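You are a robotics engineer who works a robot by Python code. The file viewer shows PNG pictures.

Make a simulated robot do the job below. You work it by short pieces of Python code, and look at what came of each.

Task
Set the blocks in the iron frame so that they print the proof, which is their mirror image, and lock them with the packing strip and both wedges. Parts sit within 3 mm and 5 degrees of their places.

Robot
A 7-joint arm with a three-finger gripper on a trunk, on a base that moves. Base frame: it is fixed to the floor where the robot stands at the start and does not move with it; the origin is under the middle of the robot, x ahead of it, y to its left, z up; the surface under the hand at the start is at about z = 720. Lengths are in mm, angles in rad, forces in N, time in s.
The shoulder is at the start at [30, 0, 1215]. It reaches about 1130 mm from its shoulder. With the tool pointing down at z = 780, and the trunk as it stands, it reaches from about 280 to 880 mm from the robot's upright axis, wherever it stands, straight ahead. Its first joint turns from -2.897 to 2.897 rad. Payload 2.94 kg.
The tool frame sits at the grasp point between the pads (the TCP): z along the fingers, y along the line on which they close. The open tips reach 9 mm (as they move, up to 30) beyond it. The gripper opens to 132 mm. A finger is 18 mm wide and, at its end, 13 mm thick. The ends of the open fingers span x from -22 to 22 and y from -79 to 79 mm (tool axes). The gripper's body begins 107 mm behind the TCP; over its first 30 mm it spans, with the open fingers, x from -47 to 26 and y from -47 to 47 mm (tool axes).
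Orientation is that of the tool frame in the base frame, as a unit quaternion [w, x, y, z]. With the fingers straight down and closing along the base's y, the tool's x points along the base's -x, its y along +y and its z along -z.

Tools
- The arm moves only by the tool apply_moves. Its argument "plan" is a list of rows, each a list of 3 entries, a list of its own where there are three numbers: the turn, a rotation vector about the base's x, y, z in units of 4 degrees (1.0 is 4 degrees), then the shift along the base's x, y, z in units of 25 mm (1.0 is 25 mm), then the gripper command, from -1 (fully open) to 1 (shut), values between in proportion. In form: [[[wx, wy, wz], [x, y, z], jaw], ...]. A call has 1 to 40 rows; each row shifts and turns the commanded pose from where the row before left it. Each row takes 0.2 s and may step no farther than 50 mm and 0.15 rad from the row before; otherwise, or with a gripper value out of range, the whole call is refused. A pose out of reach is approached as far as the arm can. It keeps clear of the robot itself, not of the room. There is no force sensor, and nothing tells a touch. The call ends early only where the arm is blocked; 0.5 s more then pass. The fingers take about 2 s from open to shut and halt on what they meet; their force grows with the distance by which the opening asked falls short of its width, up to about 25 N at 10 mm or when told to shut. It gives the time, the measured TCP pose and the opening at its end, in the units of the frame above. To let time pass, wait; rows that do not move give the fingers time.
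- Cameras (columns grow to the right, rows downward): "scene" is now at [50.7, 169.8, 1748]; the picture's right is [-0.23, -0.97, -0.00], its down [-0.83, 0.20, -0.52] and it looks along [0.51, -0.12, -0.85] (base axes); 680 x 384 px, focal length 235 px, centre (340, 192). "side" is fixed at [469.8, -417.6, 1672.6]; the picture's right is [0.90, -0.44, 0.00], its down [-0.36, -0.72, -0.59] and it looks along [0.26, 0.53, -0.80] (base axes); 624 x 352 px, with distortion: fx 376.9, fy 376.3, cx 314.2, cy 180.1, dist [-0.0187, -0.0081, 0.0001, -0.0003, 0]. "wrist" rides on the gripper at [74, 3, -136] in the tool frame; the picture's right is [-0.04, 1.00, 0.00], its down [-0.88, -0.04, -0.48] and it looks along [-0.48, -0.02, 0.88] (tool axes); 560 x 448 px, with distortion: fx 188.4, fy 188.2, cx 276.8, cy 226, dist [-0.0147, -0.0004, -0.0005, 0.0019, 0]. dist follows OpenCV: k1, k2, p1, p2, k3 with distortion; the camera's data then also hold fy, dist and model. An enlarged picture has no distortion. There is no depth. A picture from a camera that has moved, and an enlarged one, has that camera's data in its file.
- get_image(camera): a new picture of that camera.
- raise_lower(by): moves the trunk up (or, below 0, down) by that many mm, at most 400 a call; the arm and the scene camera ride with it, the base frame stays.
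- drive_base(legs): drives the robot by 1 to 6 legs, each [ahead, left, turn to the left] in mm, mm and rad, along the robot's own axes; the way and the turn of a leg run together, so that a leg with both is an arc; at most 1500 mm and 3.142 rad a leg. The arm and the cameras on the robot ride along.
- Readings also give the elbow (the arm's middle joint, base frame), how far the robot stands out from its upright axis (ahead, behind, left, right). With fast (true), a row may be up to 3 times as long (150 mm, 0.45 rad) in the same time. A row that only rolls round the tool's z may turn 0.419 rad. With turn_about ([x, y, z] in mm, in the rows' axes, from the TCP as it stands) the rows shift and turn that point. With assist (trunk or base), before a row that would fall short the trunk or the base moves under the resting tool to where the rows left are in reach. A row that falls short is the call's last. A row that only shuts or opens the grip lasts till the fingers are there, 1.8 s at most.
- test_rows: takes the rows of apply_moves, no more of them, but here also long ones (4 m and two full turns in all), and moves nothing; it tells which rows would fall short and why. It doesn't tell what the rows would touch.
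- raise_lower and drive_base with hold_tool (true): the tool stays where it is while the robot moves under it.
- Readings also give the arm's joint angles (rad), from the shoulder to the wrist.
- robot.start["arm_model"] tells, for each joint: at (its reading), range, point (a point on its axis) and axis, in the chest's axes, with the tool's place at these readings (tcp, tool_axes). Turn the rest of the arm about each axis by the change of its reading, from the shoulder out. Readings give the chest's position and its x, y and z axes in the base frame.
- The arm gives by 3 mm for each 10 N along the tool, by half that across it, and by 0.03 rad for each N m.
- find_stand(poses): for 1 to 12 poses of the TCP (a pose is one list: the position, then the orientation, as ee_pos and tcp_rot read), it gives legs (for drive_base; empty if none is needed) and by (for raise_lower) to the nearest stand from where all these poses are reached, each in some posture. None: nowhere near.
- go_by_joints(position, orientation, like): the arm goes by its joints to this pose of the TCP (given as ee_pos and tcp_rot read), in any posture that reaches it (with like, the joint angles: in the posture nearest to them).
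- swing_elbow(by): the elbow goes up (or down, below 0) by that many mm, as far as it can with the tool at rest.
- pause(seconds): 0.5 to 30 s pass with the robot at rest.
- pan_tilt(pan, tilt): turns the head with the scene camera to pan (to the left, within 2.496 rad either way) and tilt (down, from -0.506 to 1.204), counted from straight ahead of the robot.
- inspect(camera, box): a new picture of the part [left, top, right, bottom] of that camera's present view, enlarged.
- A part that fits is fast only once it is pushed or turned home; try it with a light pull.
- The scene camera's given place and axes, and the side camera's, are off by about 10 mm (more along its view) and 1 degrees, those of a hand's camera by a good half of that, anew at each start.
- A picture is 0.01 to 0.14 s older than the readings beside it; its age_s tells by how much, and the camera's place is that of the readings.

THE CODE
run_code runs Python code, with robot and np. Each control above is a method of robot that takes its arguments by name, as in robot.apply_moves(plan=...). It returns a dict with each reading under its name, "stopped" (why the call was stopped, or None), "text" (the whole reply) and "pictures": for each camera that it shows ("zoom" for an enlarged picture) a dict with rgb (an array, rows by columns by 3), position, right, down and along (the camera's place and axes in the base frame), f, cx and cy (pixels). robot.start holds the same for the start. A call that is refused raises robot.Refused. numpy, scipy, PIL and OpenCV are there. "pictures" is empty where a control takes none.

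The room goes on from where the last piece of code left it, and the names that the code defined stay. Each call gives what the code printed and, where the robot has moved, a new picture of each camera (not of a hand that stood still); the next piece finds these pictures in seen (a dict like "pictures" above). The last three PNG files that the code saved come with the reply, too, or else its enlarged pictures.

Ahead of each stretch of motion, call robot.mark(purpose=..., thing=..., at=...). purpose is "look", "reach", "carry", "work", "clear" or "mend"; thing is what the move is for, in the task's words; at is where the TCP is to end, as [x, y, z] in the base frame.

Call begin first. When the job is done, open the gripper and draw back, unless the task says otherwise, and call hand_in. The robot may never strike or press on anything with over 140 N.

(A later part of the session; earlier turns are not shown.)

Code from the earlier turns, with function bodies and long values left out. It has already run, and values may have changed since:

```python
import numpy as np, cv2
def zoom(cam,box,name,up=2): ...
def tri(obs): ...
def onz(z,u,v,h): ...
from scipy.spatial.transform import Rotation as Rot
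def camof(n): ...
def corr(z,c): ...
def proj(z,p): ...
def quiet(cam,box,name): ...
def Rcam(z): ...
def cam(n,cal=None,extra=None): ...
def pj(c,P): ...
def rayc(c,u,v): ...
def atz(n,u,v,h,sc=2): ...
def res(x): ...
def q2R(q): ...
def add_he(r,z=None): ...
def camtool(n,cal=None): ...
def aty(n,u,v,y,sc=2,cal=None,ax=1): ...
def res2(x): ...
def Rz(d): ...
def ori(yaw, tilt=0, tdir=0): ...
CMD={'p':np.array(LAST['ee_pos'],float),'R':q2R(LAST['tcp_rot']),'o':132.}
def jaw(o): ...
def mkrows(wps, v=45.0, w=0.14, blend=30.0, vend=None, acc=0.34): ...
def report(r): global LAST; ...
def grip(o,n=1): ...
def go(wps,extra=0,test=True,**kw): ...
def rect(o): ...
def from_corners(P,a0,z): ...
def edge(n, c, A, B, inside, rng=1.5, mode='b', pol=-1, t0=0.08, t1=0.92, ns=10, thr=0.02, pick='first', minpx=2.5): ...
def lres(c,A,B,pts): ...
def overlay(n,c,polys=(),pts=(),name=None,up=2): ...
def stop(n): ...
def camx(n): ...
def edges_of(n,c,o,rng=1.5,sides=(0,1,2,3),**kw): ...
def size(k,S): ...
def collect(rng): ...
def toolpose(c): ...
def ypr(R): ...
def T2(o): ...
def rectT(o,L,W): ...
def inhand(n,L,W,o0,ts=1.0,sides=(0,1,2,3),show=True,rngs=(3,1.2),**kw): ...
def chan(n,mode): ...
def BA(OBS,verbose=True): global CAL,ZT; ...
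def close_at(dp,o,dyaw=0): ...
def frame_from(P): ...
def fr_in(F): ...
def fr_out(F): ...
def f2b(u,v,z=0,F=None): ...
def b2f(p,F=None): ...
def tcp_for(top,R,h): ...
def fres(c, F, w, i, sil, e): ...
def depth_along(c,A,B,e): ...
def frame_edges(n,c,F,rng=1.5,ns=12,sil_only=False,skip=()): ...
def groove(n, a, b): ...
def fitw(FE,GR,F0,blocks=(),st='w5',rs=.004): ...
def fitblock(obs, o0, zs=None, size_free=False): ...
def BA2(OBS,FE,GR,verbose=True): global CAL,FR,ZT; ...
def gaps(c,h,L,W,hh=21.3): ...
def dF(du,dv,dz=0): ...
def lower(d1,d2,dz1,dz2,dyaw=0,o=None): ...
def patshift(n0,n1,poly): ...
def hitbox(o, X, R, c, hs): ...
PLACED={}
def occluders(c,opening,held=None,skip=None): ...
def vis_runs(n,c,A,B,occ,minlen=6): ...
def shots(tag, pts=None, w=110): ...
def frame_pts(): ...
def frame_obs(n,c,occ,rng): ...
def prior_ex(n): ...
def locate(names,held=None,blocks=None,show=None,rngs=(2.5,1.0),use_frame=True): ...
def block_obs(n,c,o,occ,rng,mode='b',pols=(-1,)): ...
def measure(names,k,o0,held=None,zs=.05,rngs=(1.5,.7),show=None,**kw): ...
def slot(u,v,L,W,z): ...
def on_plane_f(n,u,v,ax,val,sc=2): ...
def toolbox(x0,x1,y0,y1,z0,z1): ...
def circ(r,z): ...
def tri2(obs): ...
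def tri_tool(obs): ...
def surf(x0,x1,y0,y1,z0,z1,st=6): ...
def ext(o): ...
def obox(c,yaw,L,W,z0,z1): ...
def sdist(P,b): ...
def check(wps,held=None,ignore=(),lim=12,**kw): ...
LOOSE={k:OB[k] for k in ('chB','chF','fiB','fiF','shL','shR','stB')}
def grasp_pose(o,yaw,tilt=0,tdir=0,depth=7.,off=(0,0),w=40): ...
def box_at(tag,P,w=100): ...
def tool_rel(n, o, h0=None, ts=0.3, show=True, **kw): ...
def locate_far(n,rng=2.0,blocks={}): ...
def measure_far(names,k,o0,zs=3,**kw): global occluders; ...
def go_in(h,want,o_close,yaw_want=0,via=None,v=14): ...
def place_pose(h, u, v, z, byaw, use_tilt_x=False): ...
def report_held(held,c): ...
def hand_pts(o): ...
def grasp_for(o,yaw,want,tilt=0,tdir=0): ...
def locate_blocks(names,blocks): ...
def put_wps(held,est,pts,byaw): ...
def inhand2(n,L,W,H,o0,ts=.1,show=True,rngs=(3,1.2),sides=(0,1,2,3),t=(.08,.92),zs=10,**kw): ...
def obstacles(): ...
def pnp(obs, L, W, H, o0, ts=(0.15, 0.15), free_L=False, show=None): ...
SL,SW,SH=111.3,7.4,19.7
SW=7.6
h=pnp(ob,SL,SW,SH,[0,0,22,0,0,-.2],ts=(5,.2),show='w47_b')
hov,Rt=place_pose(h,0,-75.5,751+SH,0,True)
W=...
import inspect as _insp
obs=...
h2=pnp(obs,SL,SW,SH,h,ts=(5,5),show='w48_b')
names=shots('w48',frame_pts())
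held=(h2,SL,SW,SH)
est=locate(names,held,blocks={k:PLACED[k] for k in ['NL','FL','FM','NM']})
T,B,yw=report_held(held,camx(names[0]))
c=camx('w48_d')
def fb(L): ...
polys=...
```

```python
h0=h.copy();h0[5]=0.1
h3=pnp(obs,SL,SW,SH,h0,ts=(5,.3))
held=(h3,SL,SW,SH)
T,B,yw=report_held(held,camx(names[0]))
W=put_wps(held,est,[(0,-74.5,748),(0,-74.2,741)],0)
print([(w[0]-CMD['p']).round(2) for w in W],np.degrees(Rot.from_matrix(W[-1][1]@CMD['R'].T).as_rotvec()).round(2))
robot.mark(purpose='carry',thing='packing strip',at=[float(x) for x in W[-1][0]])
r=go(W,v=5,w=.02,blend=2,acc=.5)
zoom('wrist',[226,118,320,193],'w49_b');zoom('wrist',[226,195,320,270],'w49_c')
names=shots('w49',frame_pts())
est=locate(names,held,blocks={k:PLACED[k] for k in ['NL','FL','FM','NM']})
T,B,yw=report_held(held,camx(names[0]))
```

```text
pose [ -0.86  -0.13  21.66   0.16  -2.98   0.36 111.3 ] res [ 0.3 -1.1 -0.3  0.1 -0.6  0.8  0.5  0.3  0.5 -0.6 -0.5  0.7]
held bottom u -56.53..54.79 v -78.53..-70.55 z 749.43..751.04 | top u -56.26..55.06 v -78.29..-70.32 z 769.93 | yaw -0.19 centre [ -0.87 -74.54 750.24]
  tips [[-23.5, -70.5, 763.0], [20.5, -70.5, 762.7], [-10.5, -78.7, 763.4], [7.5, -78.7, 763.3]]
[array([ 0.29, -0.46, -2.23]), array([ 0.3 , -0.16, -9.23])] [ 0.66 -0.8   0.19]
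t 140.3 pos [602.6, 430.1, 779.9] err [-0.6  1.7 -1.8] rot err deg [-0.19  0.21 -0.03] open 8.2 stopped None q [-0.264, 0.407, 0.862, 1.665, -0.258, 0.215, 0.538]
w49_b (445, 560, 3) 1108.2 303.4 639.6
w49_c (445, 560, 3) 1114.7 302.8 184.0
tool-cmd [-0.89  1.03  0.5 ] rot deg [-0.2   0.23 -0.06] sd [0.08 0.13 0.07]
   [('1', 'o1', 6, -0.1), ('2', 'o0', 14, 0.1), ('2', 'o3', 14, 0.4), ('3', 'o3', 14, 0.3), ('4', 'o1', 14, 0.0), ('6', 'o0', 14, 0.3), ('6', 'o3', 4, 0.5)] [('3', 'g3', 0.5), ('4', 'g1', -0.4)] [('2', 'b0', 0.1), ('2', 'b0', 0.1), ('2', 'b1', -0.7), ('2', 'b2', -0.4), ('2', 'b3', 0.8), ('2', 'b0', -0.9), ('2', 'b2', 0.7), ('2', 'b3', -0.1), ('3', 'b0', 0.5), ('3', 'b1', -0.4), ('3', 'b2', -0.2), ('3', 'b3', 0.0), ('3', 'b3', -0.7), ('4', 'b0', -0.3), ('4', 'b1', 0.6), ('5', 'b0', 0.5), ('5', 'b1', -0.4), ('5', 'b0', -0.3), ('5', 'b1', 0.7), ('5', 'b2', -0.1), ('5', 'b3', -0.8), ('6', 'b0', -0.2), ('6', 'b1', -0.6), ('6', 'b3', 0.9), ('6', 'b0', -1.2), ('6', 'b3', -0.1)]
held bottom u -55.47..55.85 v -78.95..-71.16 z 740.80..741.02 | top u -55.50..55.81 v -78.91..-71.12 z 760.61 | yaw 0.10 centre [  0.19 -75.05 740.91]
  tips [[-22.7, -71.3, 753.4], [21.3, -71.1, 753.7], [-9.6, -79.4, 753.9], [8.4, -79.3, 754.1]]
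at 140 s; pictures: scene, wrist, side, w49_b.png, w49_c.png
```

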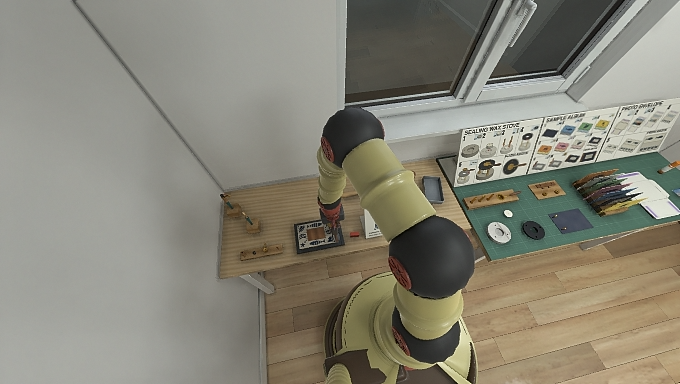

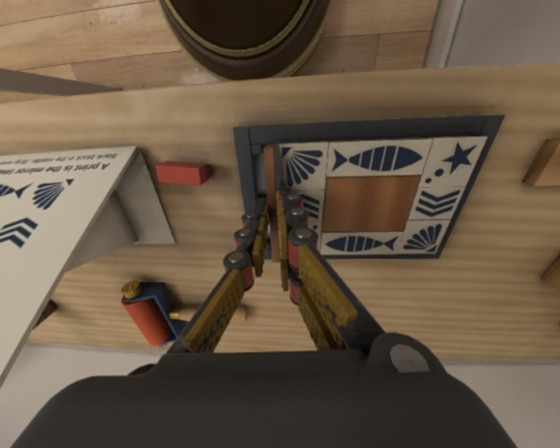

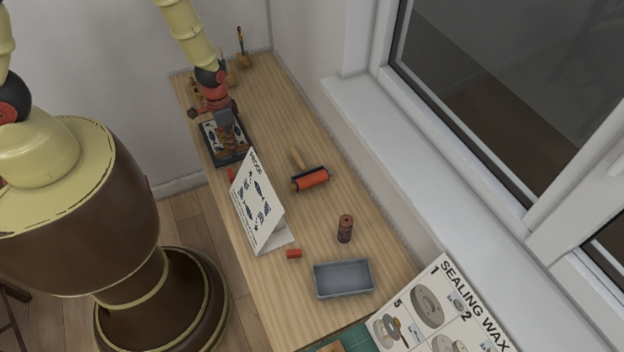

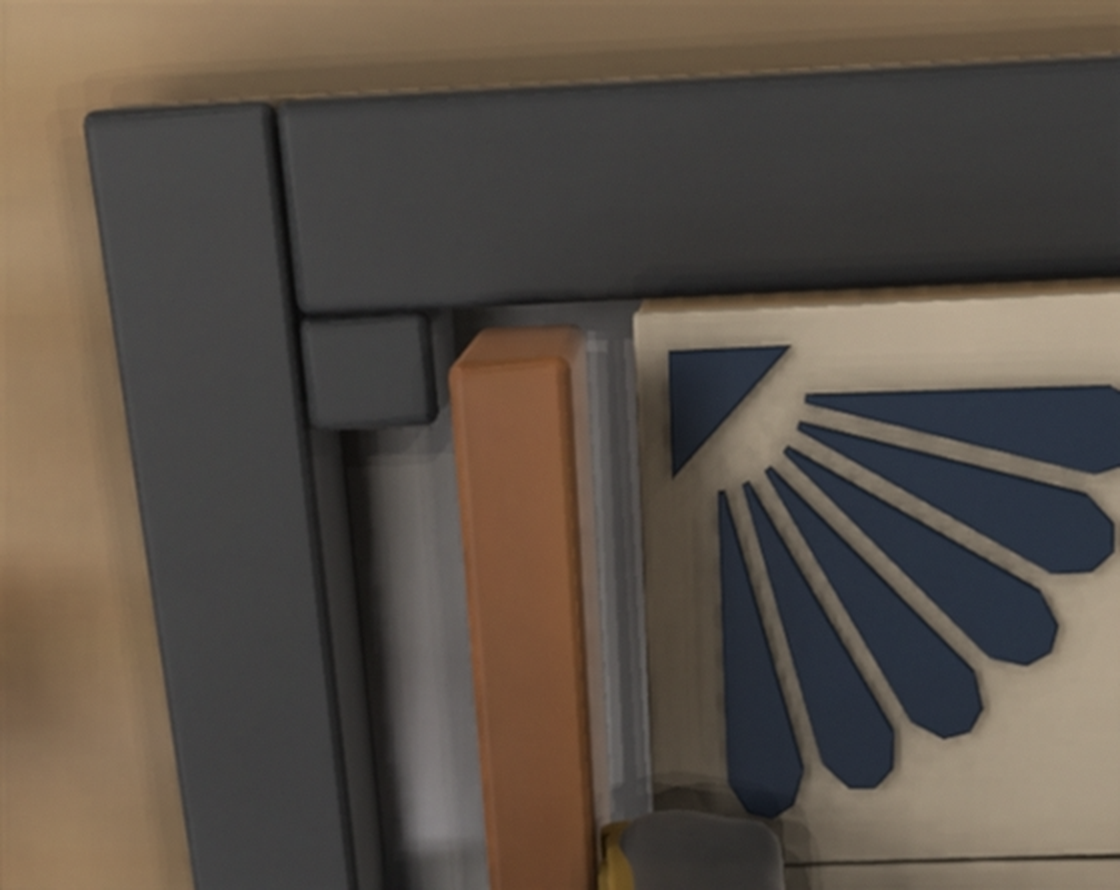

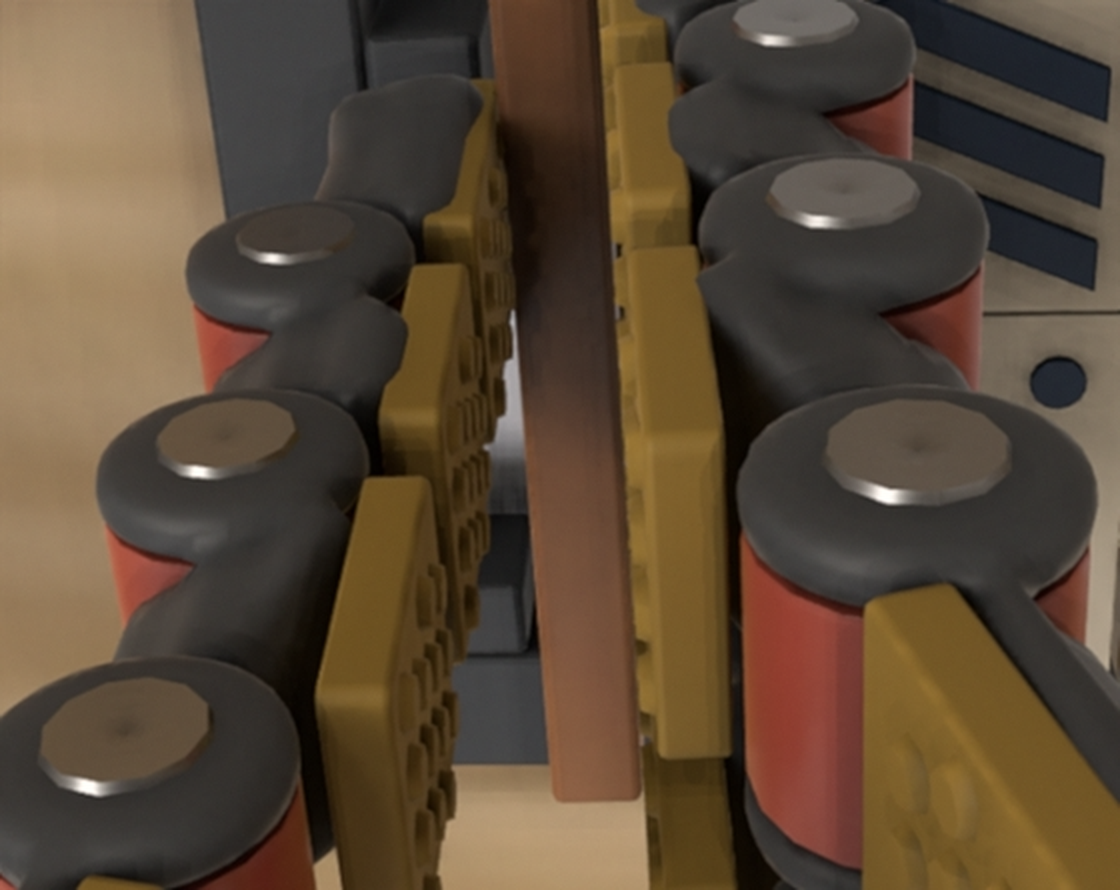

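```python
W=put_wps(held,est,[(0.05,-74.6,737),(0.0,-72.0,735.2)],0)
print([(w[0]-CMD['p']).round(2) for w in W],np.degrees(Rot.from_matrix(W[-1][1]@CMD['R'].T).as_rotvec()).round(2))
robot.mark(purpose='carry',thing='packing strip',at=[float(x) for x in W[-1][0]])
r=go(W,v=3,w=.02,blend=2,acc=.5)
zoom('wrist',[226,118,320,193],'w50_b');zoom('wrist',[226,195,320,270],'w50_c')
names=shots('w50',frame_pts())
est=locate(names,held,blocks={k:PLACED[k] for k in ['NL','FL','FM','NM']})
T,B,yw=report_held(held,camx(names[0]))
```

```text
[array([-0.05,  0.37, -3.91]), array([-0.04,  2.97, -5.71])] [ 0.12  0.11 -0.09]
t 141.4 pos [602.9, 430.7, 776.6] err [-0.2 -0.6  0.6] rot err deg [-0.42  0.22  0.07] open 8.2 stopped None q [-0.271, 0.419, 0.866, 1.655, -0.26, 0.216, 0.545]
w50_b (445, 560, 3) 1108.2 303.4 639.6
w50_c (445, 560, 3) 1114.7 302.8 184.0
tool-cmd [-1.   -0.59  0.48] rot deg [0.24 0.34 0.26] sd [0.13 0.16 0.09]
   [('1', 'o1', 5, -0.3), ('2', 'o0', 14, 0.1), ('2', 'o3', 14, 0.1), ('3', 'o3', 14, -0.3), ('4', 'o1', 14, -0.1), ('6', 'o0', 14, 0.3), ('6', 'o3', 4, 0.6)] [('3', 'g3', 2.3), ('4', 'g1', -1.7)] [('2', 'b0', -0.1), ('2', 'b0', -0.0), ('2', 'b1', -2.9), ('2', 'b2', -0.1), ('2', 'b3', 1.1), ('2', 'b0', -0.4), ('2', 'b2', 0.3), ('2', 'b3', 2.6), ('3', 'b0', 0.3), ('3', 'b1', -0.1), ('3', 'b2', -0.5), ('3', 'b3', -1.6), ('3', 'b3', -2.4), ('4', 'b1', 3.1), ('5', 'b1', -0.0), ('5', 'b0', 0.0), ('5', 'b1', 3.0), ('5', 'b2', 0.5), ('5', 'b3', -2.8), ('6', 'b0', -0.4), ('6', 'b1', -2.9), ('6', 'b3', 1.3), ('6', 'b0', -0.6), ('6', 'b3', 2.4)]
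held bottom u -55.82..55.52 v -77.40..-69.19 z 735.04..735.31 | top u -55.78..55.56 v -77.55..-69.34 z 754.87 | yaw 0.31 centre [ -0.15 -73.29 735.17]
  tips [[-23.0, -69.7, 747.8], [21.0, -69.3, 748.0], [-9.9, -77.8, 748.2], [8.1, -77.6, 748.3]]
at 141 s; pictures: scene, wrist, side, w50_b.png, w50_c.png
```

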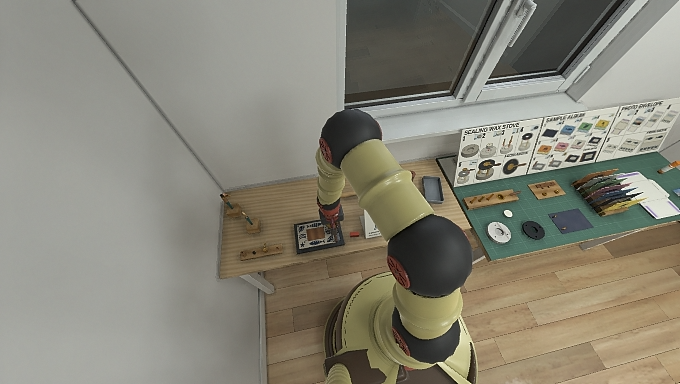

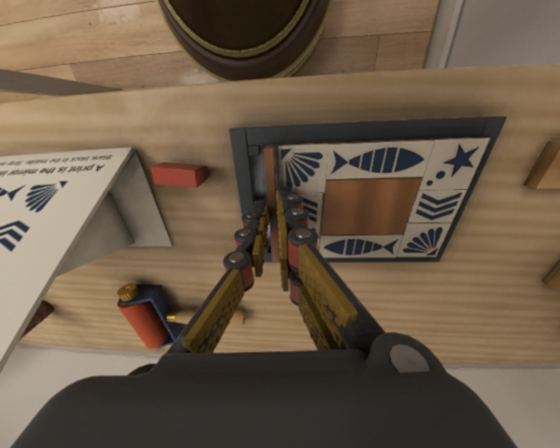

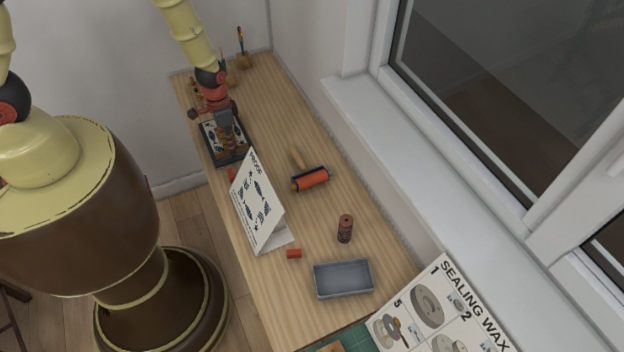

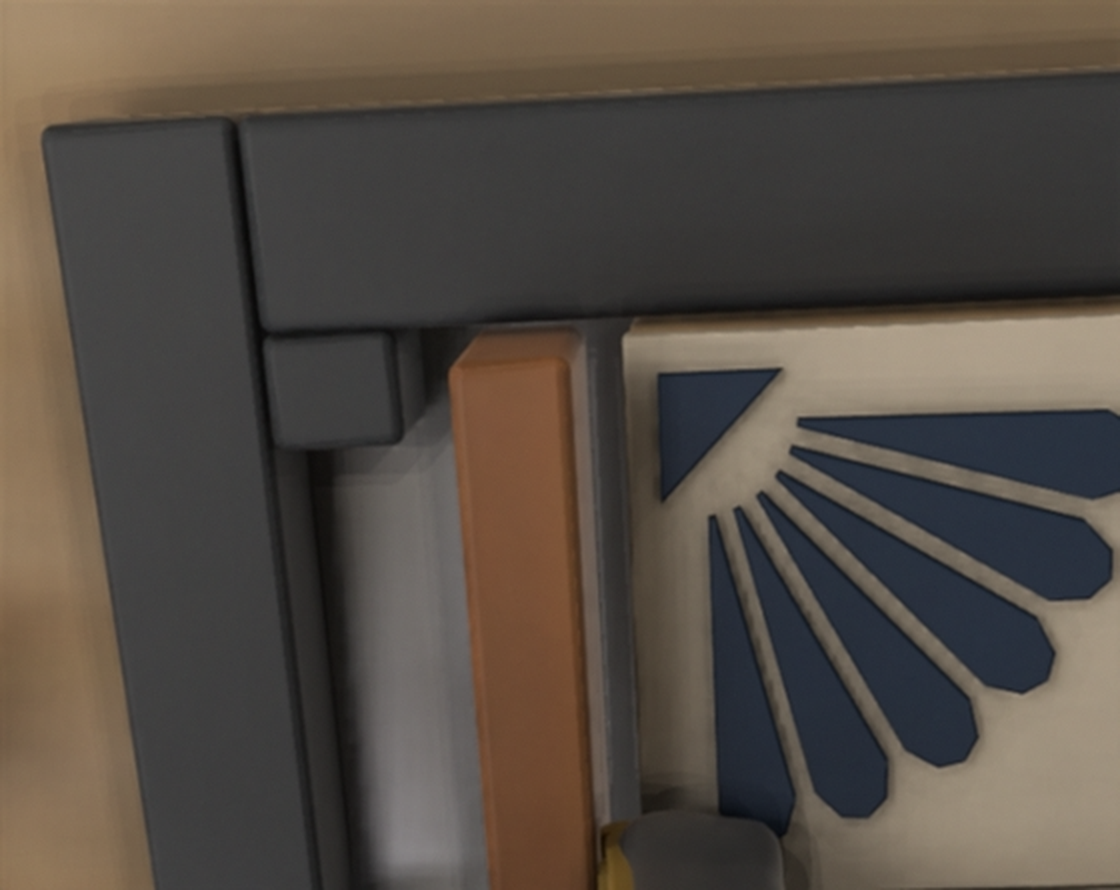

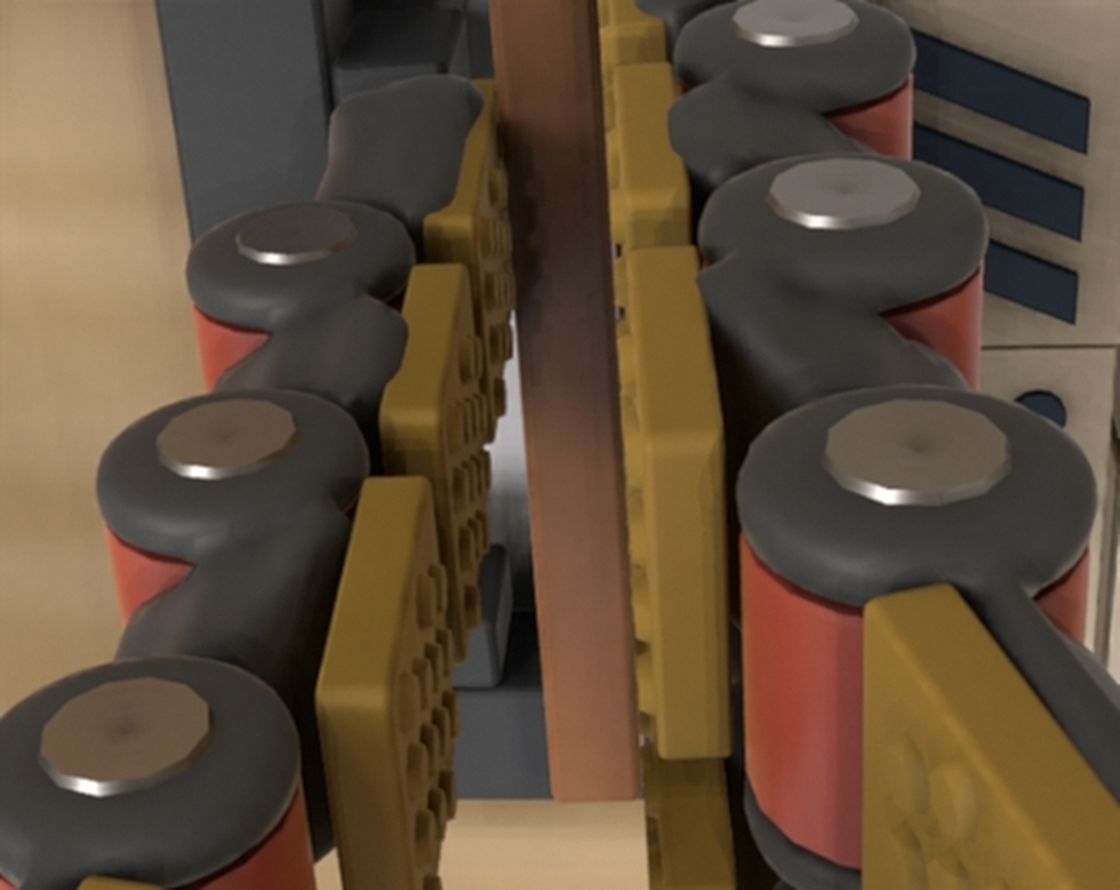

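```python
est=locate(names,held,blocks={k:PLACED[k] for k in ['NL','FL','FM','NM']},rngs=(5,3.5,2.5,1.0))
T,B,yw=report_held(held,camx(names[0]))
for k in ['NR','MR']:
    measure(names+['w50_b'],k,PLACED[k],held,rngs=(2,1,.7))
c=camx('w50_b')
p,R=toolpose(c)
top=np.array([p+R@q for q in rectT(held[0],SL,SW)]);bot=np.array([p+R@(q+T2(held[0])@[0,0,SH]) for q in rectT(held[0],SL,SW)])
overlay('w50_b',c,polys+[top,bot])
```

```text
tool-cmd [-1.   -0.58  0.49] rot deg [0.24 0.33 0.26] sd [0.13 0.16 0.09]
   [('1', 'o1', 5, -0.3), ('2', 'o0', 14, 0.1), ('2', 'o3', 14, 0.1), ('3', 'o3', 14, -0.3), ('4', 'o1', 14, -0.1), ('6', 'o0', 14, 0.3), ('6', 'o3', 4, 0.6)] [('3', 'g3', 2.4), ('4', 'g1', -1.7)] [('2', 'b0', -0.1), ('2', 'b0', -0.0), ('2', 'b1', -2.8), ('2', 'b2', -0.1), ('2', 'b3', 1.1), ('2', 'b0', -0.4), ('2', 'b2', 0.3), ('2', 'b3', 2.5), ('3', 'b0', 0.3), ('3', 'b1', -0.1), ('3', 'b2', -0.5), ('3', 'b3', -1.6), ('3', 'b3', -2.4), ('4', 'b1', 3.1), ('5', 'b1', -0.0), ('5', 'b0', -0.0), ('5', 'b1', 3.0), ('5', 'b2', 0.5), ('5', 'b3', -2.8), ('6', 'b0', -0.4), ('6', 'b1', -2.8), ('6', 'b3', 1.3), ('6', 'b0', -0.6), ('6', 'b3', 2.3)]
held bottom u -55.81..55.53 v -77.40..-69.18 z 735.04..735.32 | top u -55.77..55.57 v -77.55..-69.33 z 754.88 | yaw 0.32 centre [ -0.14 -73.29 735.18]
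  tips [[-23.0, -69.7, 747.8], [21.0, -69.3, 748.0], [-9.9, -77.8, 748.2], [8.1, -77.6, 748.3]]
NR [567.6  456.99  -1.35  39.52  39.52 745.33] u -55.96..-16.42 v -66.70..-27.16 yaw -0.03 [('1', 0, 4, -0.6), ('4', 0, 4, -0.2), ('4', 1, 9, -0.0), ('4', 2, 11, -0.4), ('4', 3, 4, -0.1), ('5', 3, 4, -0.0), ('b', 1, 7, 0.2), ('b', 2, 9, -0.1)]
MR [603.03 454.08  -1.4   31.57  39.52 747.  ] u -16.51..15.11 v -68.80..-29.24 yaw -0.07 [('1', 2, 4, 0.0), ('1', 3, 8, -0.2), ('4', 2, 4, -0.4), ('4', 3, 5, -0.2), ('5', 3, 4, -0.2)]
at 141 s; pictures: w50_b_o.png
```

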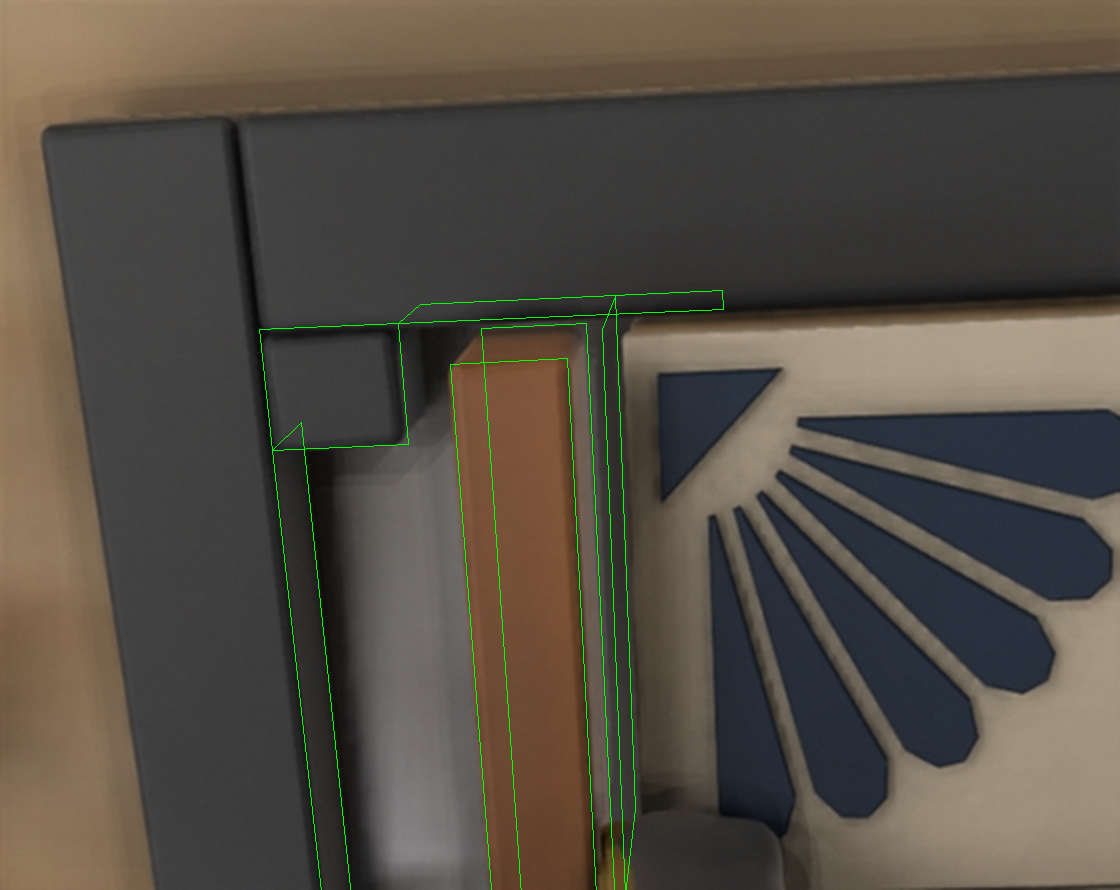

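```python
names2=names+['w50_b']
est=locate(names2,held,rngs=(3.5,2.5,1.0))
T,B,yw=report_held(held,camx(names[0]))
NEWP={}
for k in PLACED:
    try: NEWP[k]=measure(names2,k,PLACED[k],held,rngs=(2,1,.7),zs=.01)
    except Exception as e: print(k,'err',e)
zoom('wrist',[220,105,400,249],'w50_e');zoom('wrist',[350,105,530,249],'w50_f')
```

```text
tool-cmd [-1.64  0.34  2.16] rot deg [-0.44  0.24  0.07] sd [0.29 0.36 0.2 ]
   [('1', 'o1', 5, 0.3), ('2', 'o0', 14, -0.1), ('2', 'o3', 14, 0.0), ('3', 'o3', 14, 0.0), ('4', 'o1', 14, 0.0), ('6', 'o0', 14, 0.1), ('6', 'o3', 4, 0.3), ('b', 'o1', 12, -0.1)] [('3', 'g3', 0.6), ('4', 'g1', -0.0), ('b', 'g1', 0.2)] []
held bottom u -56.39..54.92 v -76.80..-68.96 z 736.84..736.89 | top u -56.39..54.92 v -76.72..-68.87 z 756.57 | yaw 0.13 centre [ -0.74 -72.88 736.87]
  tips [[-23.6, -69.1, 749.4], [20.4, -68.8, 749.6], [-10.5, -77.2, 749.9], [7.5, -77.1, 750.0]]
NL [569.84 576.71  -1.38  39.52  39.52 747.01] u -56.50..-16.95 v 53.04..92.59 yaw -0.05 [('2', 0, 11, -0.3), ('3', 0, 10, 0.0), ('3', 1, 6, 0.9), ('3', 2, 11, -0.1), ('3', 3, 11, 0.0), ('5', 1, 5, 0.4)]
ML [605.88 575.68  -1.79  31.57  39.52 747.  ] u -16.62..15.27 v 52.73..92.50 yaw -0.46 [('2', 0, 11, 0.2), ('2', 1, 9, -0.1), ('2', 2, 11, 0.1), ('2', 3, 9, -0.1), ('3', 2, 10, -0.2), ('3', 3, 4, -0.1), ('5', 1, 4, -0.2)]
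FL [642.19 574.62  -1.51  39.52  39.52 747.01] u 15.83..55.48 v 52.58..92.22 yaw -0.19 [('2', 0, 11, -0.1), ('2', 1, 11, 0.0), ('2', 2, 11, -0.3), ('2', 3, 11, 0.1), ('6', 0, 11, -0.4), ('6', 1, 4, 0.3), ('6', 3, 4, -0.1)]
FM [647.57 514.45  -1.31  27.55  79.47 747.  ] u 28.63..56.21 v -27.37..52.10 yaw 0.02 [('2', 0, 4, -0.1), ('2', 2, 5, -0.4), ('2', 3, 7, -0.1), ('6', 0, 6, -0.4), ('6', 3, 4, -0.3)]
MM [606.28 516.56  -1.92  55.5   79.47 745.7 ] u -27.06..29.25 v -26.50..53.54 yaw -0.59 [('1', 1, 11, -0.2), ('4', 1, 7, 0.0), ('5', 1, 6, -0.2), ('5', 2, 7, -0.3)]
NM [562.81 517.36  -1.3   27.55  79.47 747.  ] u -56.17..-28.58 v -26.43..53.05 yaw 0.02 [('3', 3, 6, 1.4), ('4', 1, 7, -0.1), ('5', 0, 12, -0.2), ('5', 1, 7, -0.1), ('5', 2, 12, -0.2)]
NR [567.03 457.38  -1.29  39.52  39.52 747.  ] u -56.54..-17.00 v -66.32..-26.78 yaw 0.04 [('1', 0, 4, -0.3), ('4', 0, 4, 0.1), ('4', 1, 9, 1.7), ('4', 2, 11, -0.3), ('4', 3, 11, -0.1), ('5', 3, 11, -0.1), ('b', 1, 7, 2.2), ('b', 2, 9, -0.1)]
MR [602.96 454.84  -1.56  31.57  39.52 747.  ] u -16.66..15.07 v -68.08..-28.44 yaw -0.23 [('1', 2, 4, 0.0), ('1', 3, 8, -0.2), ('4', 2, 4, -0.4), ('4', 3, 5, -0.2), ('5', 3, 4, -0.2)]
FR [639.13 453.63  -1.28  39.52  39.52 747.  ] u 15.62..55.17 v -68.40..-28.85 yaw 0.05 []
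w50_e (445, 560, 3) 577.0 177.8 374.3
w50_f (445, 560, 3) 563.7 -219.1 373.7
at 141 s; pictures: w50_e.png, w50_f.png
```

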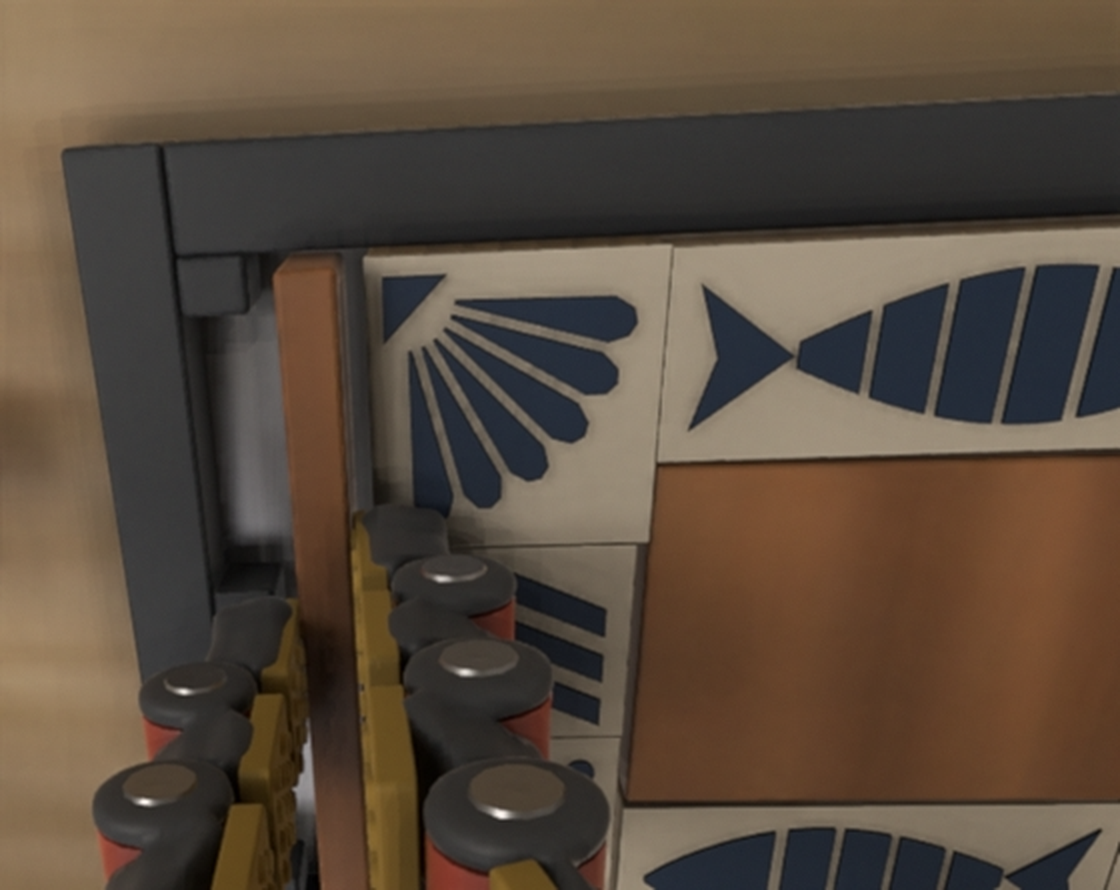

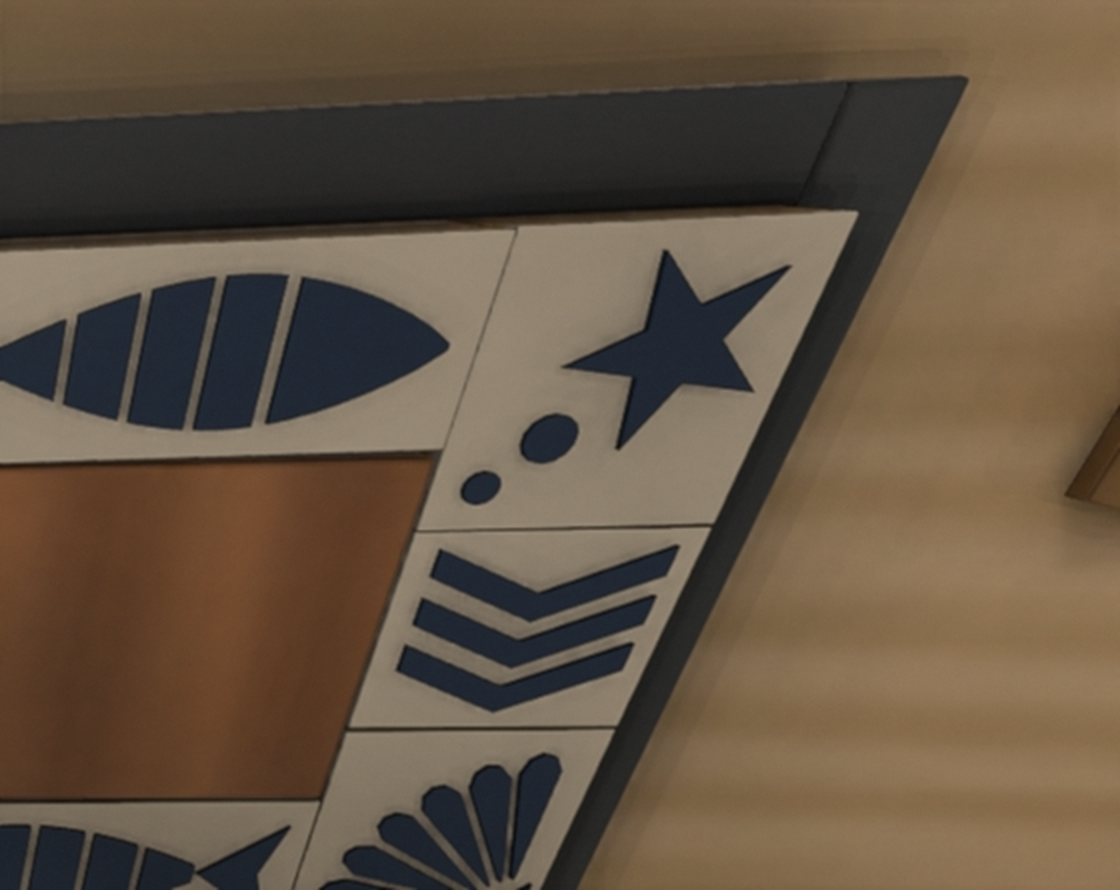

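```python
for k in ['NL','ML','FL','FM','NM','NR','MR']: PLACED[k]=NEWP[k]
d=np.array([0.25,0.3,1.3])
robot.mark(purpose='clear',thing='packing strip',at=[float(x) for x in CMD['p']+d])
rows=[[[0,0,0],(d/25).tolist(),jaw(CMD['o'])],[[0,0,0],[0,0,0],jaw(CMD['o'])],[[0,0,0],[0,0,0],jaw(12.5)]]
r=robot.apply_moves(plan=rows);CMD['p']=CMD['p']+d;CMD['o']=12.5;report(r)
zoom('wrist',[226,118,320,193],'w51_b');zoom('wrist',[226,195,320,270],'w51_c')
```

```text
t 142.5 pos [603.1, 432.9, 778.1] err [-0.3  1.3  0.8] rot err deg [0.04 0.22 0.07] open 12.1 stopped None q [-0.267, 0.422, 0.855, 1.662, -0.23, 0.209, 0.511]
w51_b (445, 560, 3) 1108.2 303.4 639.6
w51_c (445, 560, 3) 1114.7 302.8 184.0
at 143 s; pictures: scene, wrist, side, w51_b.png, w51_c.png
```

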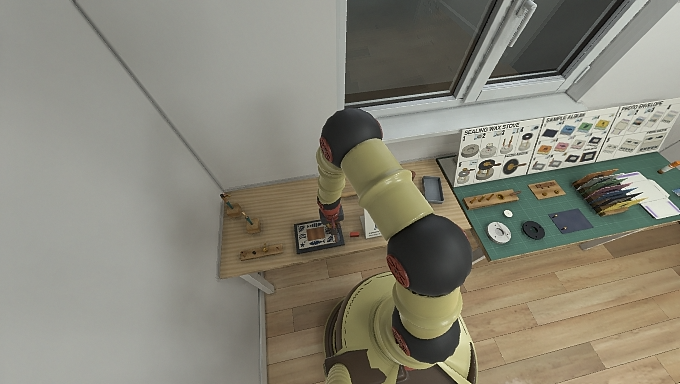

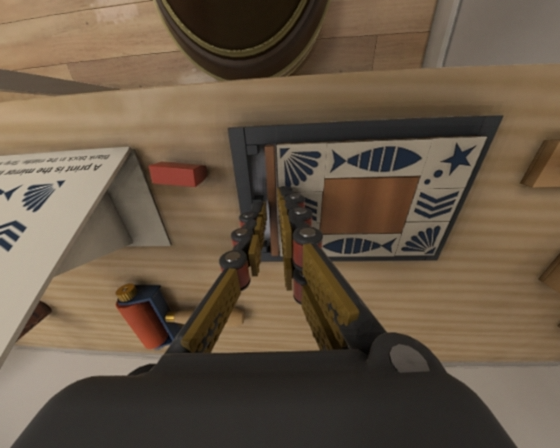

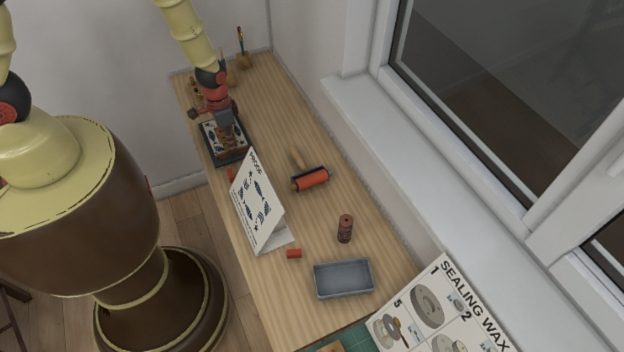

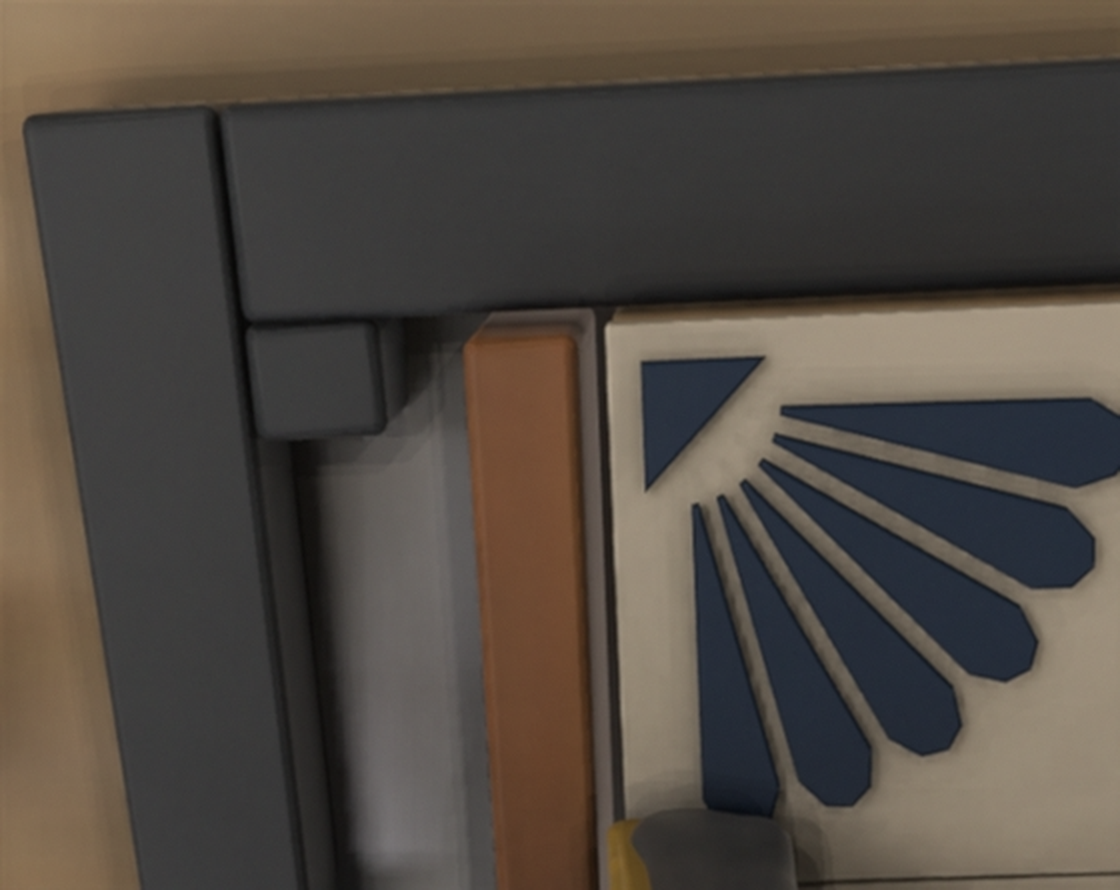

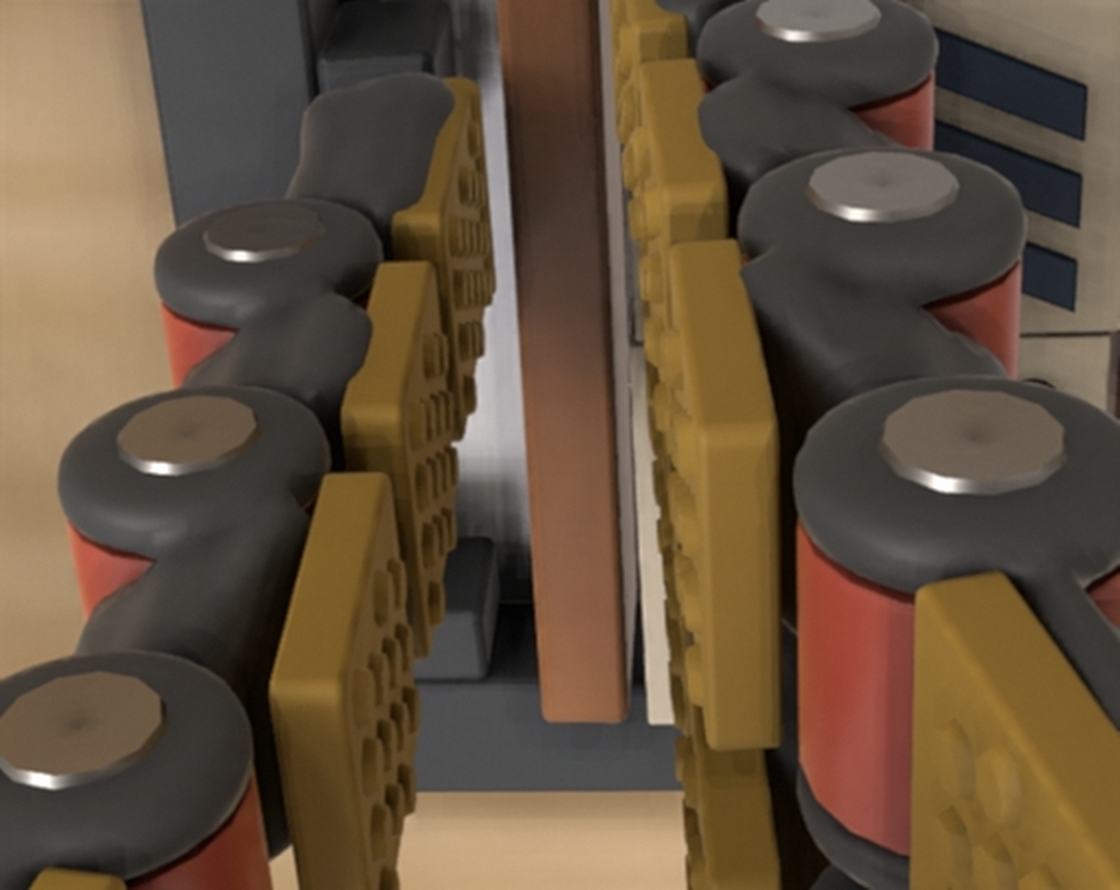

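```python
names=shots('w51',frame_pts())
est=locate(names+['w51_b'],None,rngs=(3.5,2.5,1.0))
def at_plane(n,u,v,z):
    return atz(camx(n),u/2,v/2,z)
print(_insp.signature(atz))
for n,u,v in [('w51_b',465,338),('w51_b',577,334),('w51_c',544,723),('w51_c',629,722)]:
    for z in (745.2,):
        print(n,u,v,b2f(at_plane(n,u,v,z)).round(2))
for n,u,v in [('w51_b',606,322),('w51_c',648,725)]:
    print('block',b2f(at_plane(n,u,v,747)).round(2))
for n,u,v in [('w51_b',492,312),('w51_b',594,308)]:
    print('floor',b2f(at_plane(n,u,v,725.5)).round(2))
zoom('wrist',[140,145,215,205],'w51_w')
```

```text
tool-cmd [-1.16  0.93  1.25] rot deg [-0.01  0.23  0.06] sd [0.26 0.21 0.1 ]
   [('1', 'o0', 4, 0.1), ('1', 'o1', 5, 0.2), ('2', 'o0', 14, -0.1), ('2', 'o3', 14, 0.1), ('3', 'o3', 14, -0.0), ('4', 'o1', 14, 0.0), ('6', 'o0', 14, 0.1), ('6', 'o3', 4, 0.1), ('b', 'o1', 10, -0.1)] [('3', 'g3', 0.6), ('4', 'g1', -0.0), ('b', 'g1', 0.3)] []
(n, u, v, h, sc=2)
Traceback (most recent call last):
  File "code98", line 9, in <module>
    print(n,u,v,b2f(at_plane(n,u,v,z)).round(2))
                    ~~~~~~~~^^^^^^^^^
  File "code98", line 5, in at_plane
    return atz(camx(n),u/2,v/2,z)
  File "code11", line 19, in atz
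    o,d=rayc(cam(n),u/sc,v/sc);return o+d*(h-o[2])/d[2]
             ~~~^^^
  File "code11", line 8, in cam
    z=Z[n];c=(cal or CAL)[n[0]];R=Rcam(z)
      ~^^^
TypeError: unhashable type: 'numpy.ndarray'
at 143 s; pictures: 500_zoom.png, 501_zoom.png, 502_zoom.png
```

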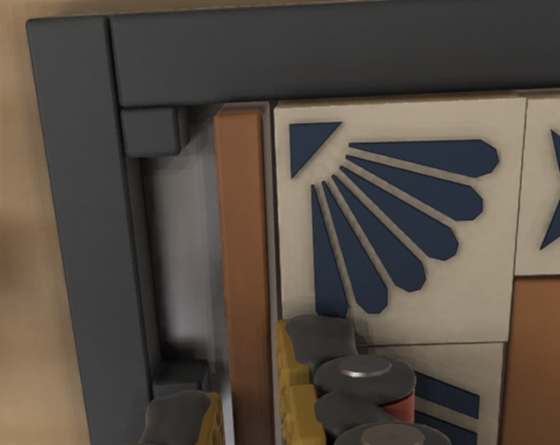

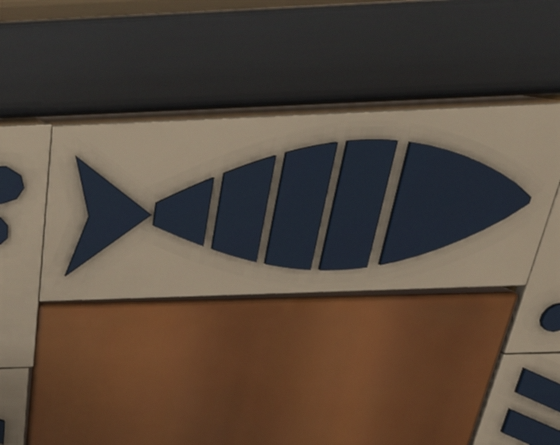

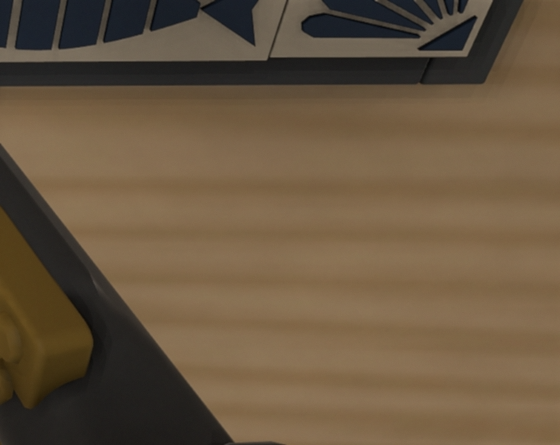

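```python
def at_plane(n,u,v,z):
    o,d=rayc(camx(n),u/2,v/2);return o+d*(z-o[2])/d[2]
for n,u,v in [('w51_b',465,338),('w51_b',577,334),('w51_c',544,723),('w51_c',629,722)]:
    for z in (745.2,):
        print(n,u,v,b2f(at_plane(n,u,v,z)).round(2))
for n,u,v in [('w51_b',606,322),('w51_c',648,725)]:
    print('block',b2f(at_plane(n,u,v,747)).round(2))
for n,u,v in [('w51_b',492,312),('w51_b',594,308)]:
    print('floor',b2f(at_plane(n,u,v,725.5)).round(2))
zoom('wrist',[140,145,215,205],'w51_w')
overlay('w51_w',camx('w51_w'),[rect(LOOSE['wL'])])
```

```text
w51_b 465 338 [-55.95 -75.92 745.2 ]
w51_b 577 334 [-55.88 -68.19 745.2 ]
w51_c 544 723 [ 56.28 -77.21 745.2 ]
w51_c 629 722 [ 56.22 -69.29 745.2 ]
block [-56.74 -66.07 747.  ]
block [ 55.16 -67.43 747.  ]
floor [-55.59 -75.95 725.5 ]
floor [-55.53 -68.11 725.5 ]
w51_w (445, 560, 3) 1372.7 1012.0 598.5
at 143 s; pictures: w51_w.png, w51_w_o.png
```

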